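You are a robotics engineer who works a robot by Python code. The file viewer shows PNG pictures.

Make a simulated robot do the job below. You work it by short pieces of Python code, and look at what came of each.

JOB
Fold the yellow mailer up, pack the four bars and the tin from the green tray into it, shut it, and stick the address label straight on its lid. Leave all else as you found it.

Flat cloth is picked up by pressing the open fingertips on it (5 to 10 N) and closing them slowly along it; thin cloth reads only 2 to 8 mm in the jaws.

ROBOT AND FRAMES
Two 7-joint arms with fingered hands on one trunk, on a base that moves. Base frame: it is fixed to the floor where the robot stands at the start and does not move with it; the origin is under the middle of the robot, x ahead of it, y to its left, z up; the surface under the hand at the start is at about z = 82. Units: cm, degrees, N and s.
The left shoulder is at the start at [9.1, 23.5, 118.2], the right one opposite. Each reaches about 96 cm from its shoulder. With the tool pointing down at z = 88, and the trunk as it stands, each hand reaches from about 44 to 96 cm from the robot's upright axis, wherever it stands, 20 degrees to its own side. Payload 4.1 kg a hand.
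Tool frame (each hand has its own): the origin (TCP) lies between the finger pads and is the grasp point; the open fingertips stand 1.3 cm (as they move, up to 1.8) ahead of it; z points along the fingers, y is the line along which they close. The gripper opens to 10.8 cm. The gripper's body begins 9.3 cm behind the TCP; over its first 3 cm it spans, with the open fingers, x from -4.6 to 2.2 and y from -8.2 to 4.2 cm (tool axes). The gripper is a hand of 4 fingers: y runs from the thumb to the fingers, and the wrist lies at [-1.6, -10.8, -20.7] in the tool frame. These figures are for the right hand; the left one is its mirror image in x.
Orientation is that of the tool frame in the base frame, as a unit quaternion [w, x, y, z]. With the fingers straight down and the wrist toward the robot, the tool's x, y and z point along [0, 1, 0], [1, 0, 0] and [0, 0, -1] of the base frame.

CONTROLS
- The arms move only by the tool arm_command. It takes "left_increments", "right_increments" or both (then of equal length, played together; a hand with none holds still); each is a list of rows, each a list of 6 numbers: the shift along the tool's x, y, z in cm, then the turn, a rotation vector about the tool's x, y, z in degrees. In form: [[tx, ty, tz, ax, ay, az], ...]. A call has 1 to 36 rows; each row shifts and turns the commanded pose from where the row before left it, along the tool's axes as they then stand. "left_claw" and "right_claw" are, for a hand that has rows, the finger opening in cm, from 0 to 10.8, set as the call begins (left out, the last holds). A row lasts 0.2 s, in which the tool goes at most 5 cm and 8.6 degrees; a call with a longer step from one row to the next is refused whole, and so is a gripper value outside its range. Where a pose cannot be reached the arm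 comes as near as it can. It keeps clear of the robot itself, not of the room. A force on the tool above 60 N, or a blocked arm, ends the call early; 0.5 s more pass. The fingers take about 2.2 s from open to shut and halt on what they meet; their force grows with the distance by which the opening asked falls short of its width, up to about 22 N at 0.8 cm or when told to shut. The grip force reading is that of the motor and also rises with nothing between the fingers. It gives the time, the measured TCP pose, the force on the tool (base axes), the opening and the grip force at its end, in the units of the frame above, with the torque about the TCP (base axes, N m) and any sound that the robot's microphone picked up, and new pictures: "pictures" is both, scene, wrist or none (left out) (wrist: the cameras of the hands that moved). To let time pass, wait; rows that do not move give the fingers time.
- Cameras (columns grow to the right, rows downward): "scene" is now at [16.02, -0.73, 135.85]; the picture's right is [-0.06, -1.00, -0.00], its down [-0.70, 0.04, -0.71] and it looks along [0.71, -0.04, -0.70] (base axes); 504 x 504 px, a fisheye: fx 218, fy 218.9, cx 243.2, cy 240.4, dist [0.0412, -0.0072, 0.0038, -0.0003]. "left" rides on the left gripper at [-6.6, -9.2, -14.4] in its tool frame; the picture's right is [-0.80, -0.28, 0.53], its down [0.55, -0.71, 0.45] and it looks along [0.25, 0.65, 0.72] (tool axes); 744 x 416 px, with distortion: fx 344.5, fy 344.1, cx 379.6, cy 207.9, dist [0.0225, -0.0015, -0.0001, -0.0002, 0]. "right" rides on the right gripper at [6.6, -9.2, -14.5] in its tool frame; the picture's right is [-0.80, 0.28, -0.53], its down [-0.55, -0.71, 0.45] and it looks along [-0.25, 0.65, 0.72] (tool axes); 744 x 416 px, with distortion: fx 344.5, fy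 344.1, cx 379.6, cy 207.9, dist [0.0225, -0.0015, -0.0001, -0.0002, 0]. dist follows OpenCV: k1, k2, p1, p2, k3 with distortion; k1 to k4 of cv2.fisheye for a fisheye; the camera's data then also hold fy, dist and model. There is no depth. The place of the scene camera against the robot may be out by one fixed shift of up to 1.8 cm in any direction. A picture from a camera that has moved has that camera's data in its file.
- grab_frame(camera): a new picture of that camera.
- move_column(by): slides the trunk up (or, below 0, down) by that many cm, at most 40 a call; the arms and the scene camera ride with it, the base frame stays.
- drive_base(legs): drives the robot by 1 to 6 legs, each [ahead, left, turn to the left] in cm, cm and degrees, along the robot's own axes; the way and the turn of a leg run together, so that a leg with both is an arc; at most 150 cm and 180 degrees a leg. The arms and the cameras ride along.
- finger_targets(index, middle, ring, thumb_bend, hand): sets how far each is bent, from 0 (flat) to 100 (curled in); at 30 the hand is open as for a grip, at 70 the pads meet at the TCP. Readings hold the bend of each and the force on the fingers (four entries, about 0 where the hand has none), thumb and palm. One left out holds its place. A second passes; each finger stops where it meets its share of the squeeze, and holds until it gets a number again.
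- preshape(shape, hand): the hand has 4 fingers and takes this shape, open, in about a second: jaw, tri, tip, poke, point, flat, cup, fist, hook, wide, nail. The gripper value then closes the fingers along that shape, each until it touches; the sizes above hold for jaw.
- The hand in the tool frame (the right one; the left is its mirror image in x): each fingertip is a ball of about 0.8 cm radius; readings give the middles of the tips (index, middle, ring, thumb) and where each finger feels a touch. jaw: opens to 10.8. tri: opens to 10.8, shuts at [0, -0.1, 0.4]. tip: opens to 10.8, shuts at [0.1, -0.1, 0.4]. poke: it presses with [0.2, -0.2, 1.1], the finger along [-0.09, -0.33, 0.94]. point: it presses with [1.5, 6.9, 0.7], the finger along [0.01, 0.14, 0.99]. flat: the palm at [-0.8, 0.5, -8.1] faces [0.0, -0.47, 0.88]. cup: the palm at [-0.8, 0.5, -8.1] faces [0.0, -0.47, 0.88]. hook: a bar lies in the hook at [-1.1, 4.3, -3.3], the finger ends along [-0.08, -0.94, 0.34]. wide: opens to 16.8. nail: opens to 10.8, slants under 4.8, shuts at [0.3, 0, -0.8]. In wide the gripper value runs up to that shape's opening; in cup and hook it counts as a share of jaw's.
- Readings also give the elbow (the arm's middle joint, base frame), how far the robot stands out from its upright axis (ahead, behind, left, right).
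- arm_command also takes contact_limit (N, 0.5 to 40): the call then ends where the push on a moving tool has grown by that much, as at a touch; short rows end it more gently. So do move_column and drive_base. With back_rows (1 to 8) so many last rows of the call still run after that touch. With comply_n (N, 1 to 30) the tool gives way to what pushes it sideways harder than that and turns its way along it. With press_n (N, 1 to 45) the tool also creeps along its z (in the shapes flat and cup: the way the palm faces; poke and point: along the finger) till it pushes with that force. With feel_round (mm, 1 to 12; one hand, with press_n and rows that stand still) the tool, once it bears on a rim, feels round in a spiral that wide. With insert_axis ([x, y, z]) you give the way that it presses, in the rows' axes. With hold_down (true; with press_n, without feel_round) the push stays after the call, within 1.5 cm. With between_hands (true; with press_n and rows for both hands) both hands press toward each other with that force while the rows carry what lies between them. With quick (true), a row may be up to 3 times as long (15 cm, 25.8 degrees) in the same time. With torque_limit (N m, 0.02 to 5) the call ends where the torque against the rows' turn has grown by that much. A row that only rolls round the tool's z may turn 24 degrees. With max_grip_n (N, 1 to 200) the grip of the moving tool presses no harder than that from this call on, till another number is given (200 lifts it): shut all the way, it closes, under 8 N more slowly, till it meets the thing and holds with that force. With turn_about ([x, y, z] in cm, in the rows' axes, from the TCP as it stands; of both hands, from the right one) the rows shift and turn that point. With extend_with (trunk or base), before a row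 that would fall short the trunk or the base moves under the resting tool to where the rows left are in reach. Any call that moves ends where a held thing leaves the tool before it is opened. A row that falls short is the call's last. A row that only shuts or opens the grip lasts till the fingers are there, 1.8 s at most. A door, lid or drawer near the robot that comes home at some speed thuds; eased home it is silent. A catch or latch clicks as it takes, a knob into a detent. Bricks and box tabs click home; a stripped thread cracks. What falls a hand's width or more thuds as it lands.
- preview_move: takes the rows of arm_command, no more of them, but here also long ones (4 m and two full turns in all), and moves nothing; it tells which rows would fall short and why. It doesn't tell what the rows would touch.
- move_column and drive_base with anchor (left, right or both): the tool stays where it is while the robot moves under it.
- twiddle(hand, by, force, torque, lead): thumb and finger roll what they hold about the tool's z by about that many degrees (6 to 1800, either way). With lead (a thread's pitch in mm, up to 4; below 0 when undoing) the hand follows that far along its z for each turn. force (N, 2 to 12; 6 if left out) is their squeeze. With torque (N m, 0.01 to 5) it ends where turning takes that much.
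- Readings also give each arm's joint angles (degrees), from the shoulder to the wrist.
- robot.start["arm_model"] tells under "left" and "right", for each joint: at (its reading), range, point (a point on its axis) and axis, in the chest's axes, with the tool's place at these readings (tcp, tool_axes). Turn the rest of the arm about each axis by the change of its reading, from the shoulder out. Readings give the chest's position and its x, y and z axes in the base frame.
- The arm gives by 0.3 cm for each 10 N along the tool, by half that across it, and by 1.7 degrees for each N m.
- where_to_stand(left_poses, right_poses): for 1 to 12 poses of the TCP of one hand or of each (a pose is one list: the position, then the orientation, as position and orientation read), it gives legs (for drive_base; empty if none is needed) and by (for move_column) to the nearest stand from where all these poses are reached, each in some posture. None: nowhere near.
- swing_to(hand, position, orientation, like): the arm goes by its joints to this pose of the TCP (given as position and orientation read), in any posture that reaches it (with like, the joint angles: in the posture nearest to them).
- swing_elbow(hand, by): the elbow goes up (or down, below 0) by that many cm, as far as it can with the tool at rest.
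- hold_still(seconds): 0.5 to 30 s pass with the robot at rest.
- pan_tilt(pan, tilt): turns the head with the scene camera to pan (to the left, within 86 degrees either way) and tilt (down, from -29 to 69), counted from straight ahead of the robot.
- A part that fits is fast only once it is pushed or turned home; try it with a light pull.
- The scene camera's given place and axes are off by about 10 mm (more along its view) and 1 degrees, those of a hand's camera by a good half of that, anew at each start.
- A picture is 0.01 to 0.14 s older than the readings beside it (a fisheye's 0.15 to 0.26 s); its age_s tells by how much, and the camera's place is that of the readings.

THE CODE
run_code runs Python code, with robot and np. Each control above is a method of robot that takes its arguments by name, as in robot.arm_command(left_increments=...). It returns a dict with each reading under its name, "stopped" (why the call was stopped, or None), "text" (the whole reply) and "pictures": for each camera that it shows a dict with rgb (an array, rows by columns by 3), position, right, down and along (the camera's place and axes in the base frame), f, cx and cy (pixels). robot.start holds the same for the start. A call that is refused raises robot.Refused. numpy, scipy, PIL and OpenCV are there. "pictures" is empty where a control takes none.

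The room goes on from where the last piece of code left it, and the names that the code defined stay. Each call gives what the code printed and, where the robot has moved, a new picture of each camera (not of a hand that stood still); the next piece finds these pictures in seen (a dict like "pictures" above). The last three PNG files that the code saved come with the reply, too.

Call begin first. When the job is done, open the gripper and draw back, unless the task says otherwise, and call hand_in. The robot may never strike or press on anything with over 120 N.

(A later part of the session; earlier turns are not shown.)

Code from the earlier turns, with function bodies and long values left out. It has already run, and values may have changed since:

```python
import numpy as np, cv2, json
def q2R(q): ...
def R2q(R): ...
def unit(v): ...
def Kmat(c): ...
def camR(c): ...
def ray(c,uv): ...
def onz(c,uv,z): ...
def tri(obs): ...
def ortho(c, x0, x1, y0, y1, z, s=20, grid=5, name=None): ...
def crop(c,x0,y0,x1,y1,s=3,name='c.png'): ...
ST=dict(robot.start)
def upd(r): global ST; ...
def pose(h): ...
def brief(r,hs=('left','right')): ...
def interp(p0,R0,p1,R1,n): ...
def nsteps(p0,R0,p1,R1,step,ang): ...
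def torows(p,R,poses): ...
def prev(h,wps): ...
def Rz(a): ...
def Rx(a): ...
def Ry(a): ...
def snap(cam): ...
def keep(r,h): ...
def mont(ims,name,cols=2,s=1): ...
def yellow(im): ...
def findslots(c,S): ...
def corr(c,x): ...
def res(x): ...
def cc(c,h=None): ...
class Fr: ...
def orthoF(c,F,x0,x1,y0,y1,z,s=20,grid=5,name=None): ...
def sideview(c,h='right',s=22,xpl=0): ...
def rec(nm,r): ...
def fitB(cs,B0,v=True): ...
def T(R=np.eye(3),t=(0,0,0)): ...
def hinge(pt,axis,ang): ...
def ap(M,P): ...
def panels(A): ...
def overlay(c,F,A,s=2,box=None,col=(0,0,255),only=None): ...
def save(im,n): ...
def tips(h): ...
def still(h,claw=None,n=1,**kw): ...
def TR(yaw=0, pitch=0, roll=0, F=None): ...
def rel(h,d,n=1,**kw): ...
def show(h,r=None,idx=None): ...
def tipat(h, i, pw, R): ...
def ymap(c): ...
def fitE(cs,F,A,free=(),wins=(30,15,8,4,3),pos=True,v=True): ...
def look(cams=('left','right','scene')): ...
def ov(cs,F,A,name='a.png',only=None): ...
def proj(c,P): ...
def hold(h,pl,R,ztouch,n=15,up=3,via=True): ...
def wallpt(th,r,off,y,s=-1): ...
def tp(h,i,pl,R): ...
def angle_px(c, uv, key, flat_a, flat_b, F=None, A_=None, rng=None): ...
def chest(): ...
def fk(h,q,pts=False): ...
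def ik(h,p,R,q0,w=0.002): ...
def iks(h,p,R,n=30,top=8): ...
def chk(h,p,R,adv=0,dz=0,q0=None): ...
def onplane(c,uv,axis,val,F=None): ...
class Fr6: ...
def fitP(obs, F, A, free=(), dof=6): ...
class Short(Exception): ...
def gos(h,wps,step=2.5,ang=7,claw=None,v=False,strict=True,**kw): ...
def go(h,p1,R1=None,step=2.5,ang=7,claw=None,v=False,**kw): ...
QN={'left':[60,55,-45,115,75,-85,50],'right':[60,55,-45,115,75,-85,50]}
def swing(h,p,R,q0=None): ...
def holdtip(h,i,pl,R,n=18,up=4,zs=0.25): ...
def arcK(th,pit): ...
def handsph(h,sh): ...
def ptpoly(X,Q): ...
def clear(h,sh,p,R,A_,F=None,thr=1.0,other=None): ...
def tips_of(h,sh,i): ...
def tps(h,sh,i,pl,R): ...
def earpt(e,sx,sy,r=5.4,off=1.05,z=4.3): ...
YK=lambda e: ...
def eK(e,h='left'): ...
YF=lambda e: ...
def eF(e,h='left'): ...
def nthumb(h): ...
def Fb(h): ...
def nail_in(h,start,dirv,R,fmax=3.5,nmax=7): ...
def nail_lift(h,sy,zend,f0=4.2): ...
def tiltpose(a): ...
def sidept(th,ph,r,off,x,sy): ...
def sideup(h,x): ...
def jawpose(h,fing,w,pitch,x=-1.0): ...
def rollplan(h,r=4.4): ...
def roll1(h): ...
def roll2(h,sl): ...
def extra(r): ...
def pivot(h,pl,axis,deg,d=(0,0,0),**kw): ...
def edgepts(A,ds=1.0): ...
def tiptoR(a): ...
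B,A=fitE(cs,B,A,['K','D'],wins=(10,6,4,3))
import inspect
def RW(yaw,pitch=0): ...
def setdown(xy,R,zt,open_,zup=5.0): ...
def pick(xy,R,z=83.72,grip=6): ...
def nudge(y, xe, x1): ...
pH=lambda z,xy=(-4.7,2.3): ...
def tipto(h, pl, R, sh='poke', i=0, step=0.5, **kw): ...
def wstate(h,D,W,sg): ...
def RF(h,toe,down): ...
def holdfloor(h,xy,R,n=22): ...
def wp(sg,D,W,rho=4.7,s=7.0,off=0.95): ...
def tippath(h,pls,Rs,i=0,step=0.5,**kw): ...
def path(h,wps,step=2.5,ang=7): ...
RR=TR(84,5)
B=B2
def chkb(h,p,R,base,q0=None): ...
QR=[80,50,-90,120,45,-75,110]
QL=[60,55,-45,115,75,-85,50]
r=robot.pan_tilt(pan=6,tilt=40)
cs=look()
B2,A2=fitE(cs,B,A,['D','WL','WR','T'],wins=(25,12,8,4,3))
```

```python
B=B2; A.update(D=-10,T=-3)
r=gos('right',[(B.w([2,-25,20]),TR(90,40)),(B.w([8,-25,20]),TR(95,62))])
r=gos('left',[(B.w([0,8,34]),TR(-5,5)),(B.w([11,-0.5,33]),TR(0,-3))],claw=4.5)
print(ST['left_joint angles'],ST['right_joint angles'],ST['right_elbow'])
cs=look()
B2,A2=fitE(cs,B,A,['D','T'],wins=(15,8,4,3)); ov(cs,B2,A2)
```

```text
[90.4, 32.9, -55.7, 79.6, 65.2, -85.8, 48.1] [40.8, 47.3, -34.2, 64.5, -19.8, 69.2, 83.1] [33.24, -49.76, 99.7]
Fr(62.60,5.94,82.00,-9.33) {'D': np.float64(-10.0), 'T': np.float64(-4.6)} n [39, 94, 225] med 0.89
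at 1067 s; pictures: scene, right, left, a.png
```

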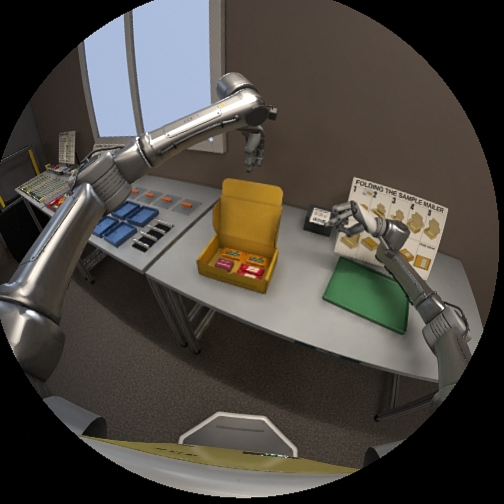

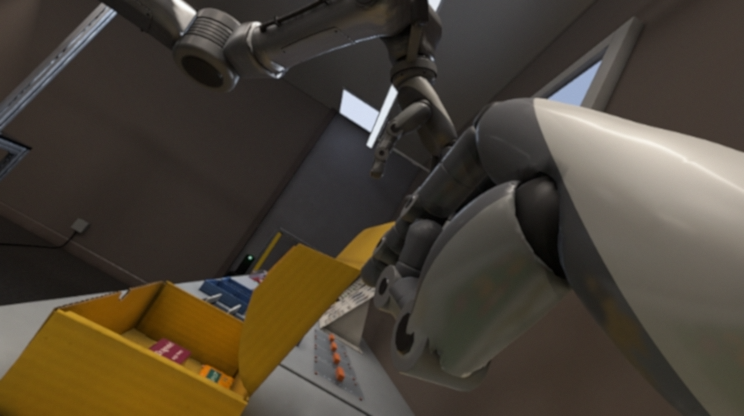

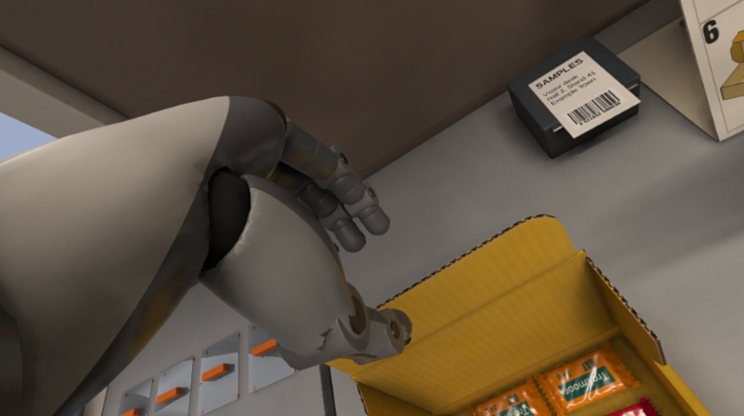

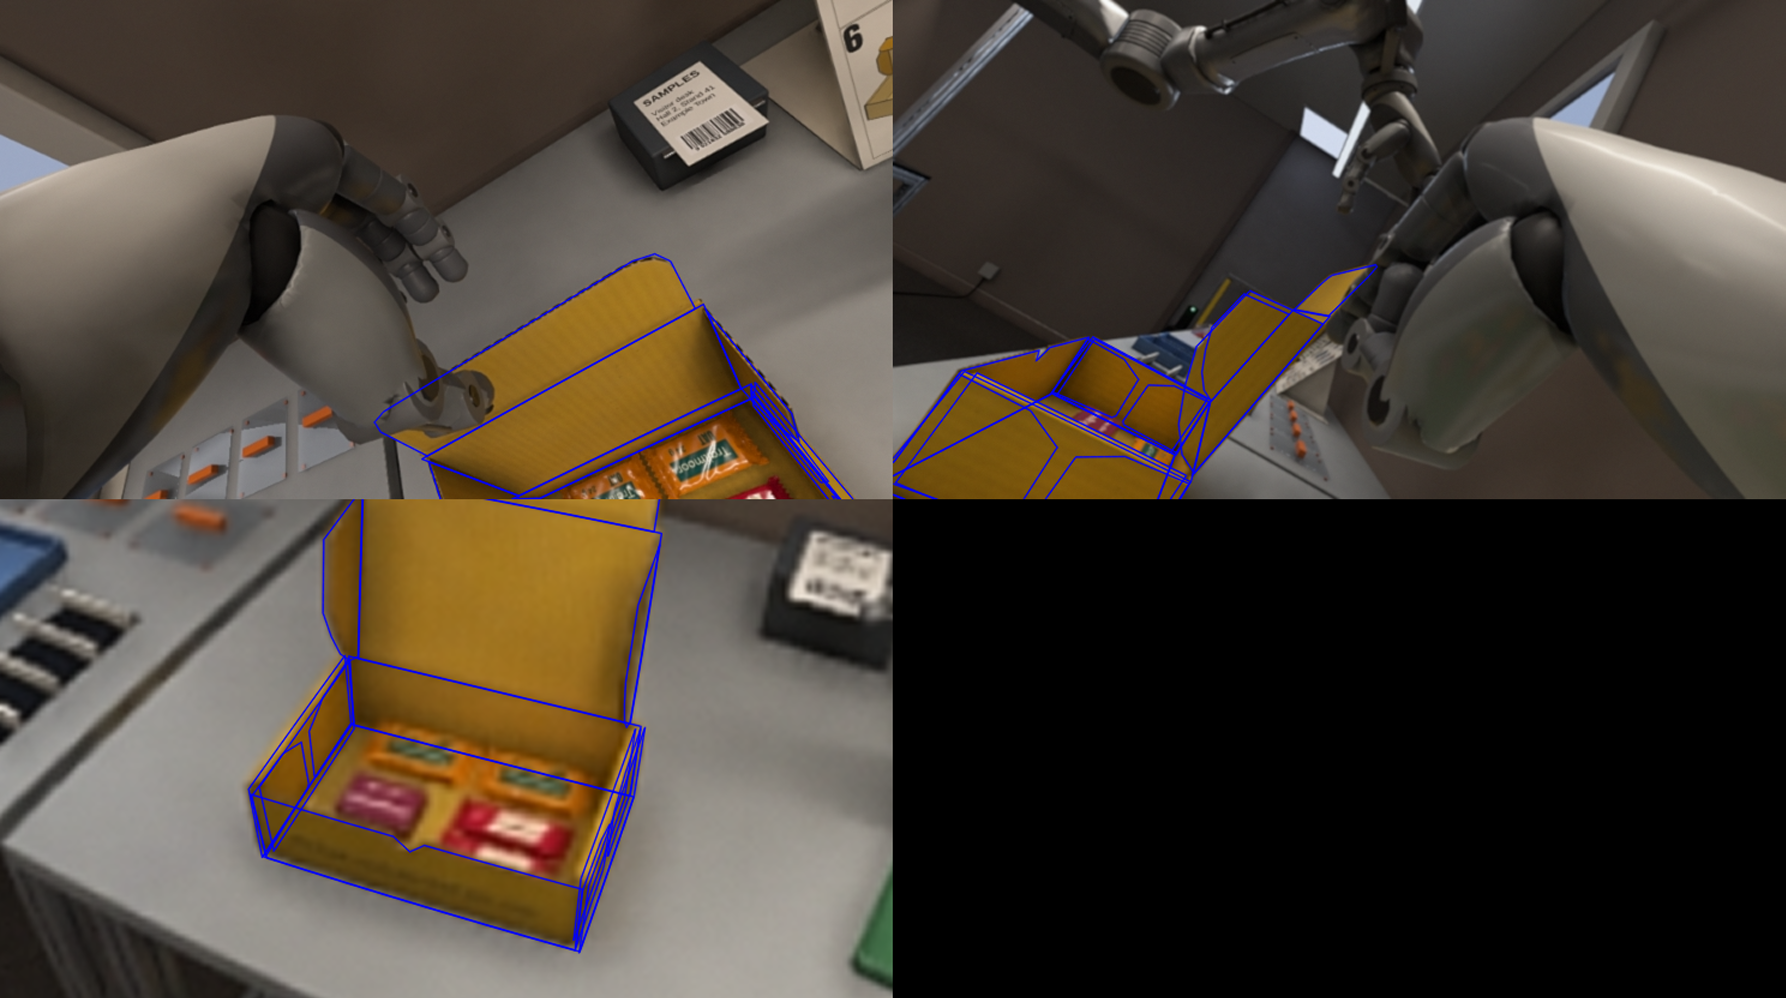

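```python
LBP=[cs[0]]
B=Fr(62.75,5.94,82,-9.35)
def fp(D,T,a,off=0,y=-0.5):
    d=np.radians(D); t=np.radians(D+T)
    return np.array([7.6-14.35*np.sin(d)-a*np.sin(t)-off*np.cos(t)*-1*-1*0, y, 7.2+14.35*np.cos(d)+a*np.cos(t)])+off*np.array([np.cos(t),0,np.sin(t)])
def fpose(D,T,pit,a=5.0):
    R=TR(0,pit); return B.w(fp(D,T,a))-R@np.array([0,0,0.35]),R
print(fp(-10,-4,5))
p,R=fpose(-10,-4,-8)
r=go('left',p,R,step=1,contact_limit=3); print(r['stopped'])
r=still('left',claw=0,n=1,max_grip_n=14)
r=still('left',n=4)
show('left',r); print(ST['left_opening'])
```

```text
[11.3  -0.5  26.18]
None
l tcp [11.43 -0.48 26.51] F [0.08 0.72 0.2 ] ff [6.9, 3.8, 2.9, 0.1, 13.5, 0.0] tip  touch [[11.09, -1.22, 26.1], [11.06, 0.51, 26.18], [11.14, 2.26, 26.62], [10.81, -0.48, 26.32]] 
0.03
at 1074 s; pictures: scene, left
```

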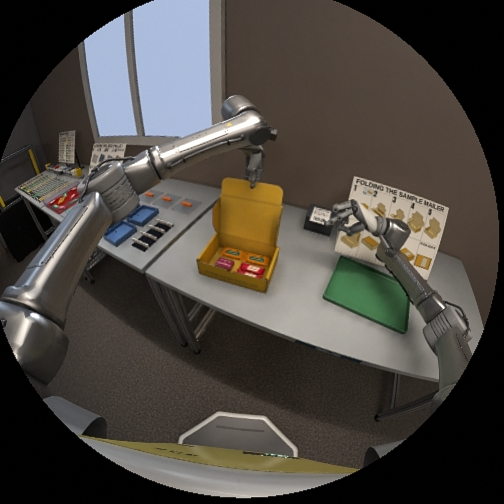

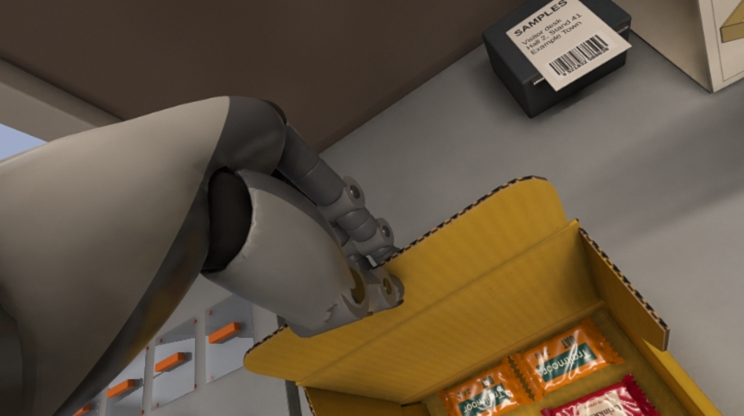

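```python
LBP.append(look(('left',))[0])
r=gos('left',[fpose(-3,3,10),fpose(-1,14,24),fpose(-1,25,30),fpose(-2,36,35)],step=0.4,ang=4,contact_limit=16)
print(r['stopped']); show('left',r)
cs=look(); A.update(D=-2,T=36)
B2,A2=fitE(cs,B,A,['D','T'],wins=(20,12,8,4,3)); ov(cs,B2,A2)
```

```text
None
l tcp [ 4.75 -0.65 26.65] F [-1.1   1.14 11.8 ] ff [9.5, 4.8, 3.9, 0.0, 16.4, 0.0] tip  touch [[4.8, -1.59, 26.56], [4.84, 0.4, 26.35], [4.66, 2.06, 26.71], [4.54, -0.82, 26.11]] 
Fr(62.36,5.72,82.00,-7.51) {'D': np.float64(5.6), 'T': np.float64(11.3)} n [21, 80, 177] med 0.91
at 1079 s; pictures: scene, left, a.png
```

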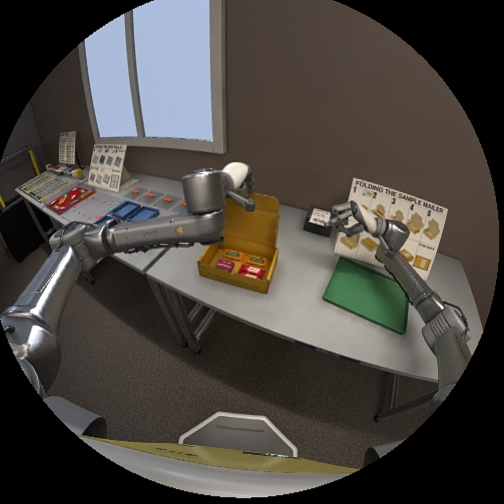

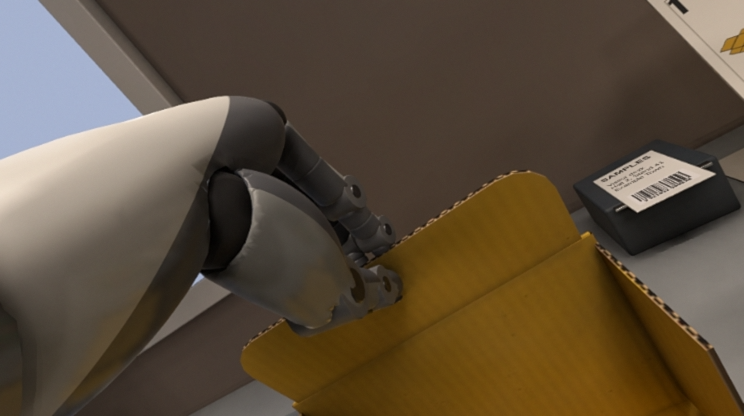

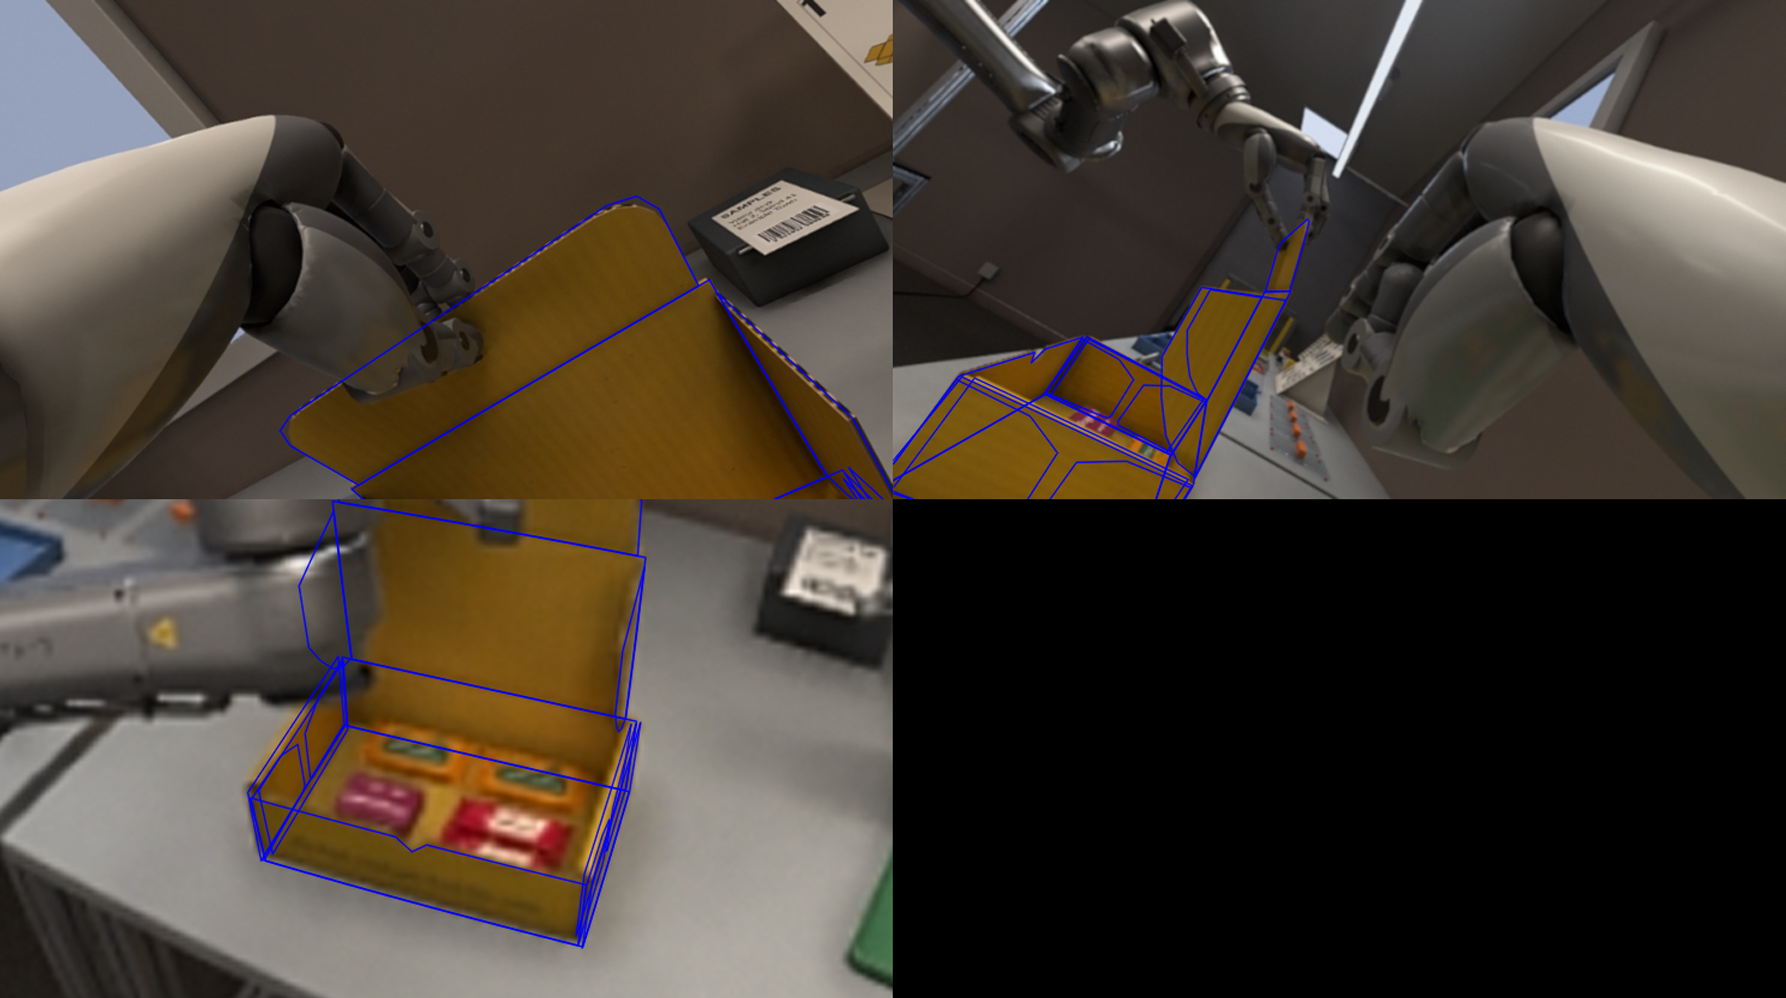

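```python
r=gos('left',[fpose(-2,36,38),fpose(-2,48,46)],step=0.25,ang=3,contact_limit=10)
print(r['stopped']); show('left',r)
cs=look(); A.update(D=-2,T=48)
B2,A2=fitE(cs,B,A,['D','T'],wins=(25,12,8,4,3)); ov(cs,B2,A2)
```

```text
None
l tcp [ 4.41 -0.5  25.21] F [-1.55 -1.07 11.5 ] ff [9.7, 6.9, 2.0, 0.1, 12.2, 0.1] tip  touch [[4.96, -1.3, 24.96], [4.85, 0.42, 24.97], [4.51, 2.23, 25.37], [4.44, -0.62, 24.97]] 
Fr(62.29,5.61,82.00,-5.89) {'D': np.float64(-0.7), 'T': np.float64(41.8)} n [15, 70, 95] med 0.63
at 1081 s; pictures: scene, left, a.png
```

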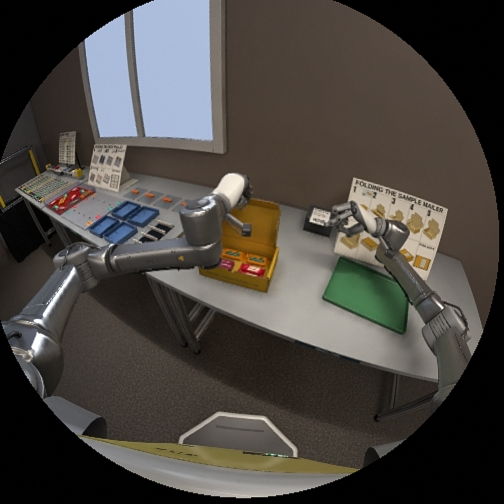

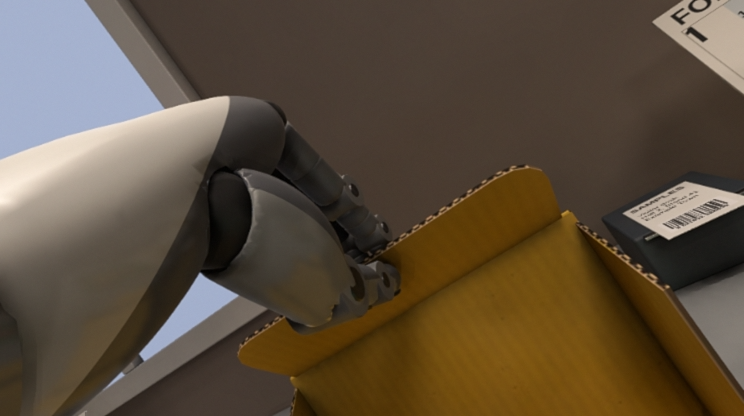

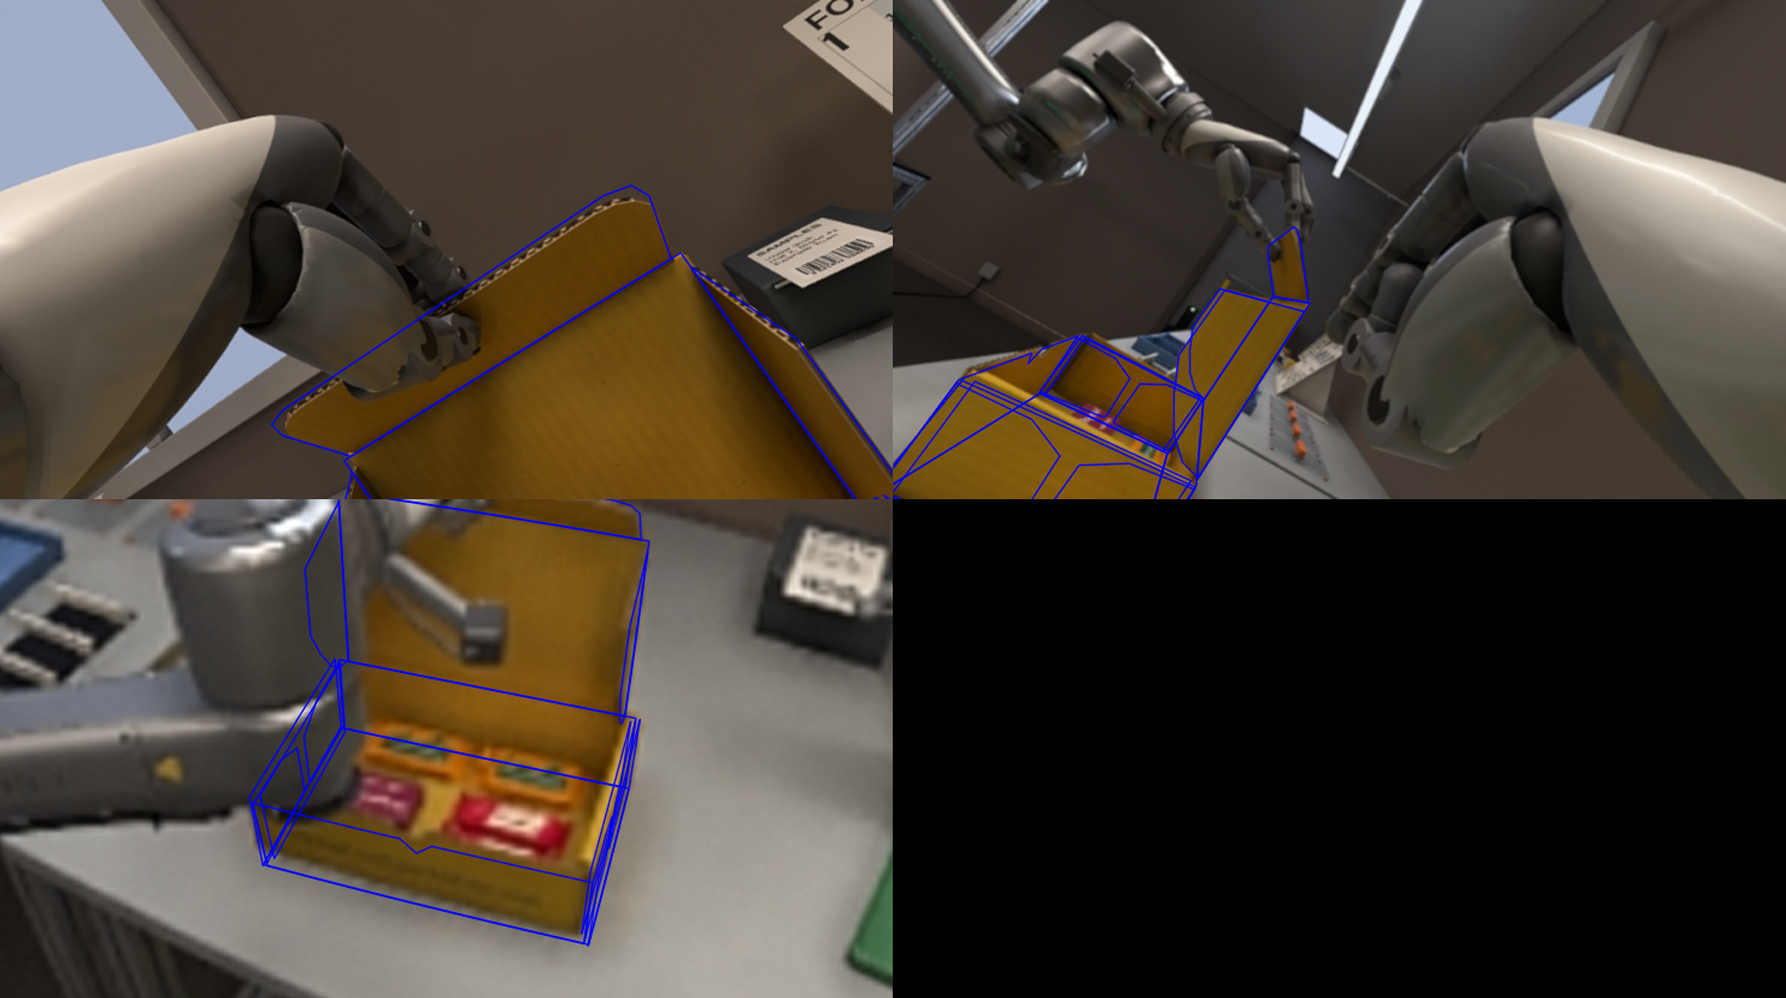

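```python
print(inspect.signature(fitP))
Bs=B
B=Fr(62.5,5.8,82,-7.5)
RS=TR(90,45)
r=gos('right',[(B.w([-5,-22,17]),RS)])
r=tipto('right',[-5.2,-11.1,11],RS,step=2,contact_limit=3)
cs=look()
B2,A2=fitE(cs,B,A2,['D','T'],wins=(12,8,4,3)); ov(cs,B2,A2); print(B2.l(tips('right')[:1]),Fb('left'))
```

```text
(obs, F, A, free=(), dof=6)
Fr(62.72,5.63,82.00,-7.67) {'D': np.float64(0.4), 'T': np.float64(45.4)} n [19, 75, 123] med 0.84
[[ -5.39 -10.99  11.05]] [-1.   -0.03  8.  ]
at 1088 s; pictures: scene, right, a.png
```

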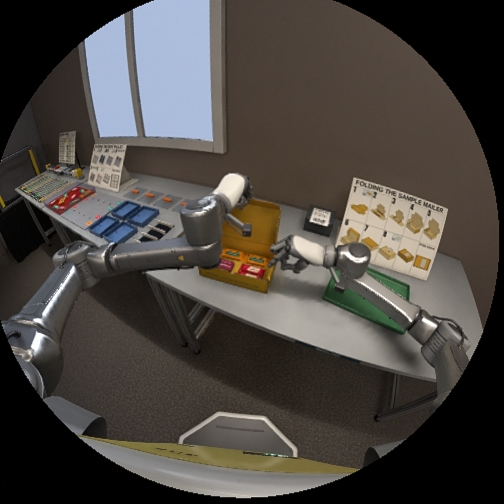

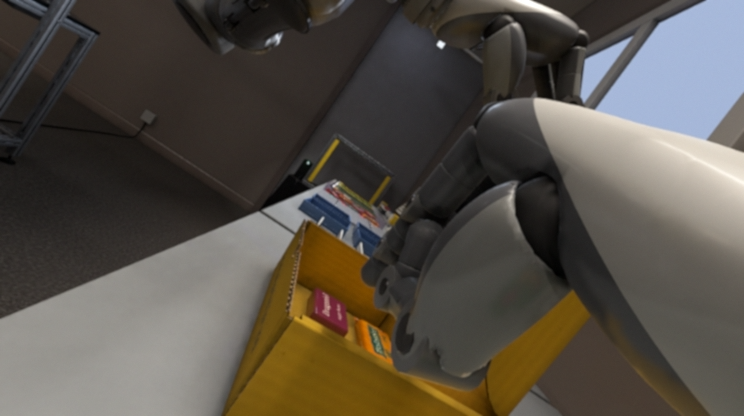

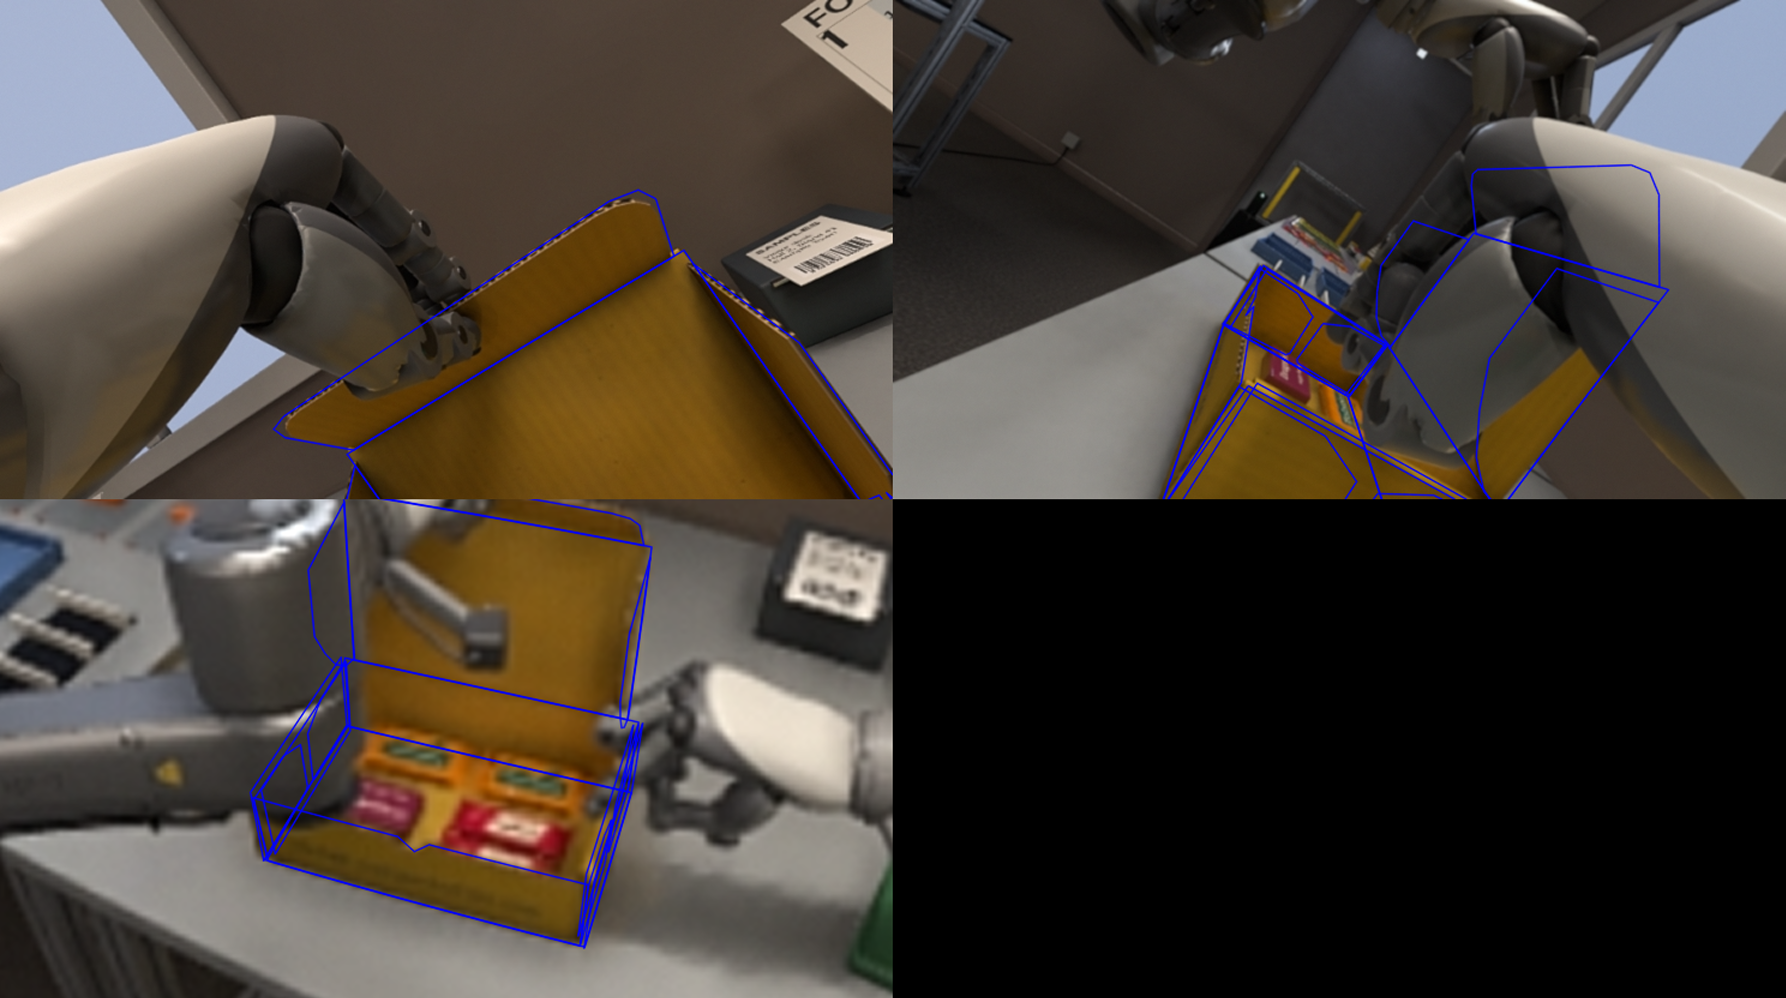

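```python
B=B2
r=tipto('right',[-5.2,-11.1,7.6],RS,step=0.2,contact_limit=3); print(r['stopped']); show('right',r)
r=gos('left',[fpose(0,58,52),fpose(0,70,60),fpose(0,80,66)],step=0.3,ang=3,contact_limit=10)
print(r['stopped']); show('left',r); print(ST['left_elbow'],ST['left_joint angles'])
cs=look(); A.update(D=0,T=82)
B2,A2=fitE(cs,B,A,['D','T'],wins=(25,12,8,4,3)); ov(cs,B2,A2)
```

```text
stopped in row 18 (right hand): the force on the tool changed by as much as was asked; the commanded pose now lies on the row's line, as far along as the tool got
r tcp [ -4.92 -11.27   7.92] F [-0.48  0.54  2.3 ] ff [2.4, 0.0, 0.0, 0.1, 0.0, 0.1] tip  touch [[-5.15, -11.05, 7.11], None, None, None] stopped in row 18 (right hand): the force on the tool changed by as much as was asked; the commanded pose now lies on the row's line, as far along as the tool got
None
l tcp [ 2.31 -0.46 22.63] F [-0.94  2.5   7.2 ] ff [11.7, 6.9, 1.2, 0.0, 12.8, 0.0] tip  touch [[2.99, -1.13, 22.52], [3.0, 0.39, 22.51], [2.53, 2.3, 22.68], [2.31, -0.57, 22.3]] 
[28.83, 39.84, 97.7] [45.9, 38.5, -63.4, 110.0, -46.9, -61.5, 95.3]
Fr(62.76,5.82,82.00,-8.02) {'D': np.float64(2.4), 'T': np.float64(75.3)} n [14, 88, 86] med 0.54
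at 1096 s; pictures: scene, right, left, a.png
```

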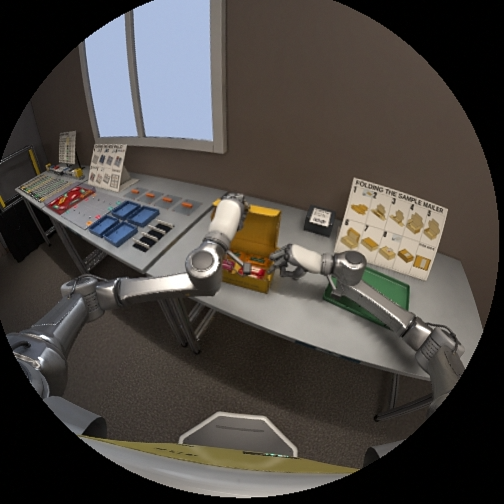

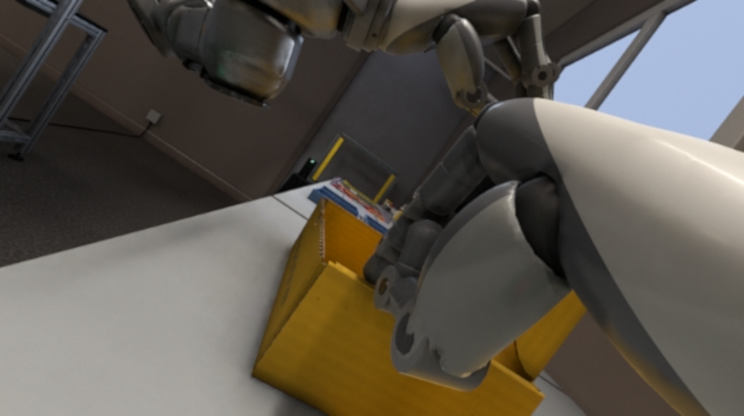

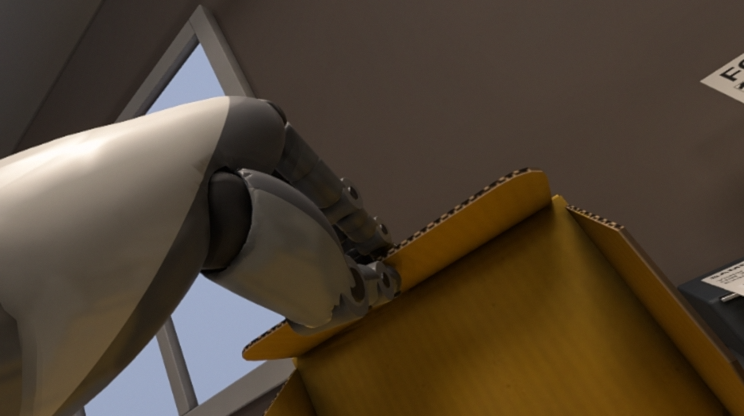

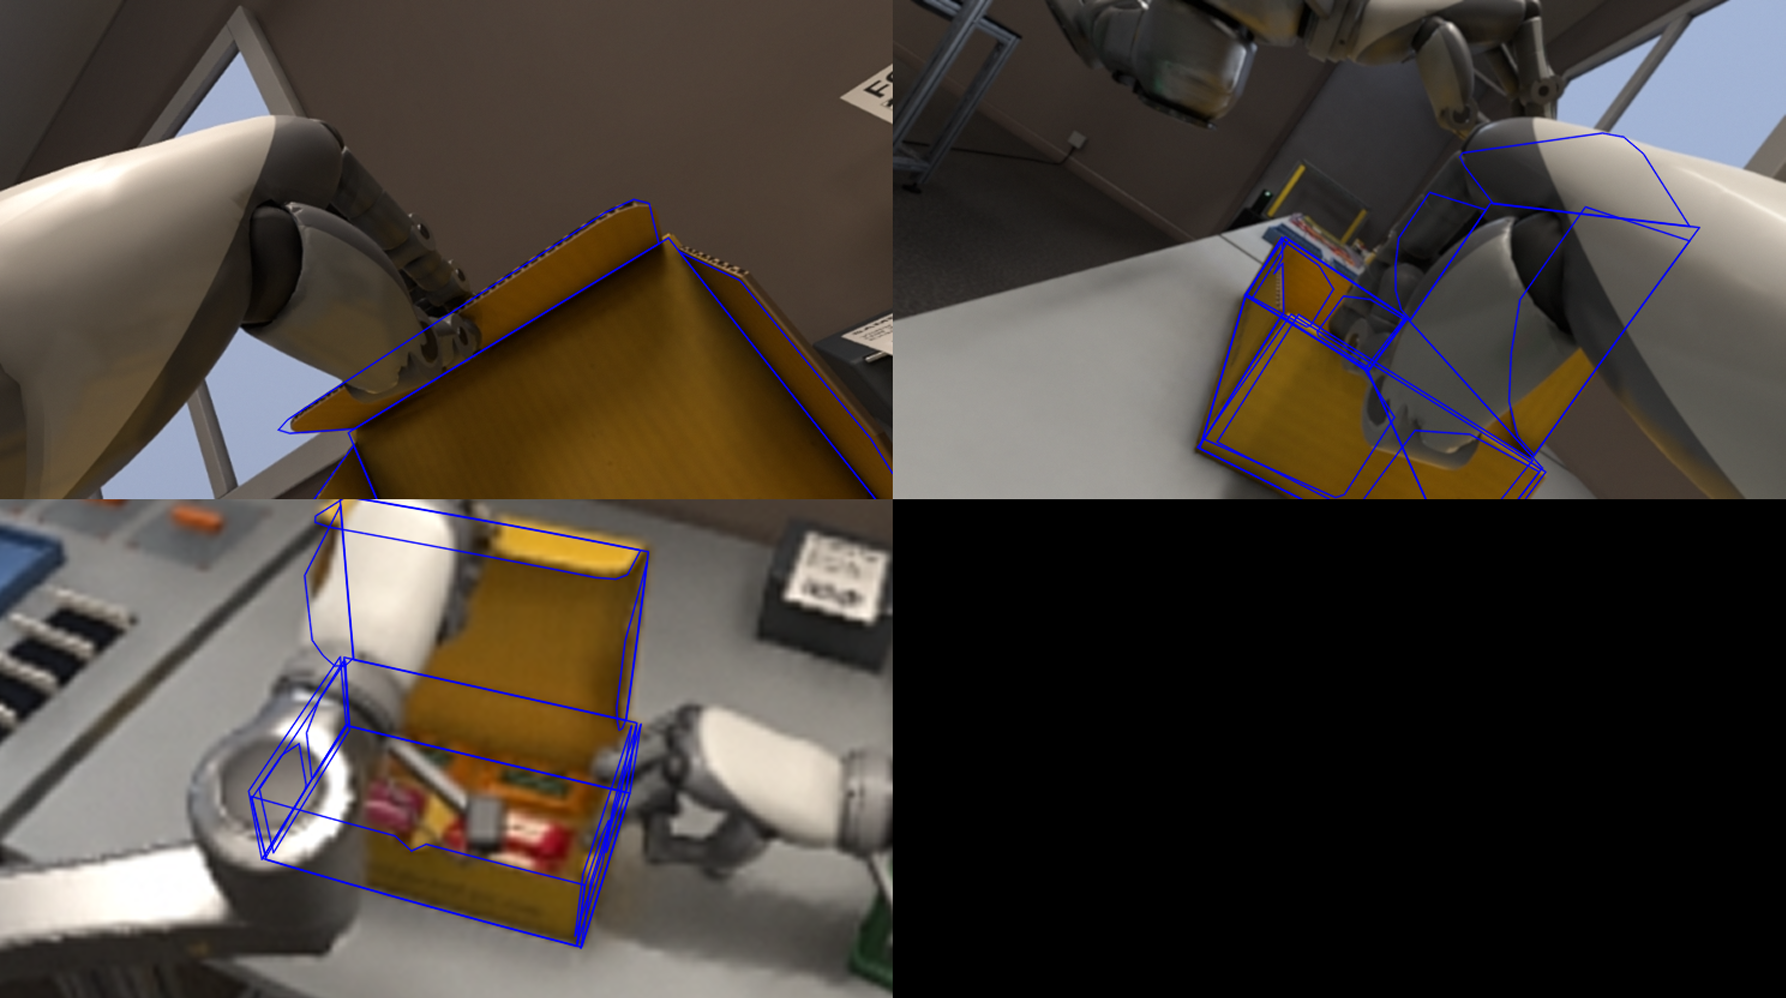

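```python
B=B2
r=gos('left',[fpose(0,88,68),fpose(0,95,70)],step=0.3,ang=3,contact_limit=10)
print(r['stopped']); show('left',r)
cs=look(); A.update(D=1,T=92)
B2,A2=fitE(cs,B,A,['D','T'],wins=(20,12,8,4,3)); ov(cs,B2,A2,name='a1.png')
r=gos('left',[fpose(0,80,64),fpose(0,68,58),fpose(-1,58,54)],step=0.5,ang=4)
show('left',r)
r=still('left',claw=4,n=4)
p,R=pose('left'); r=go('left',p-R@np.array([0,0,6.]),R,step=1.5)
r=robot.hold_still(seconds=1.5); upd(r)
cs=look(); A.update(D=-3,T=55)
B2,A2=fitE(cs,B,A,['D','T'],wins=(25,12,8,4,3)); ov(cs,B2,A2)
```

```text
None
l tcp [ 2.38 -0.68 21.34] F [-0.11 -0.62  8.9 ] ff [14.6, 10.6, 0.9, 0.0, 16.0, 0.0] tip  touch [[3.25, -1.4, 21.34], [3.49, -0.05, 21.36], [2.82, 2.11, 21.4], [2.05, -0.76, 21.02]] 
Fr(63.02,5.94,82.00,-8.04) {'D': np.float64(12.6), 'T': np.float64(85.4)} n [7, 90, 87] med 0.58
l tcp [ 3.64 -0.47 24.07] F [ 0.06 -3.32  1.3 ] ff [8.5, 5.7, 2.0, 0.0, 14.7, 0.1] tip  touch [[4.24, -1.45, 23.88], [4.24, 0.39, 23.85], [3.97, 2.18, 24.08], [3.49, -0.56, 23.87]] 
Fr(62.93,6.05,82.00,-8.04) {'D': np.float64(0.1), 'T': np.float64(57.5)} n [8, 91, 123] med 0.52
at 1106 s; pictures: scene, left, a1.png, a.png
```

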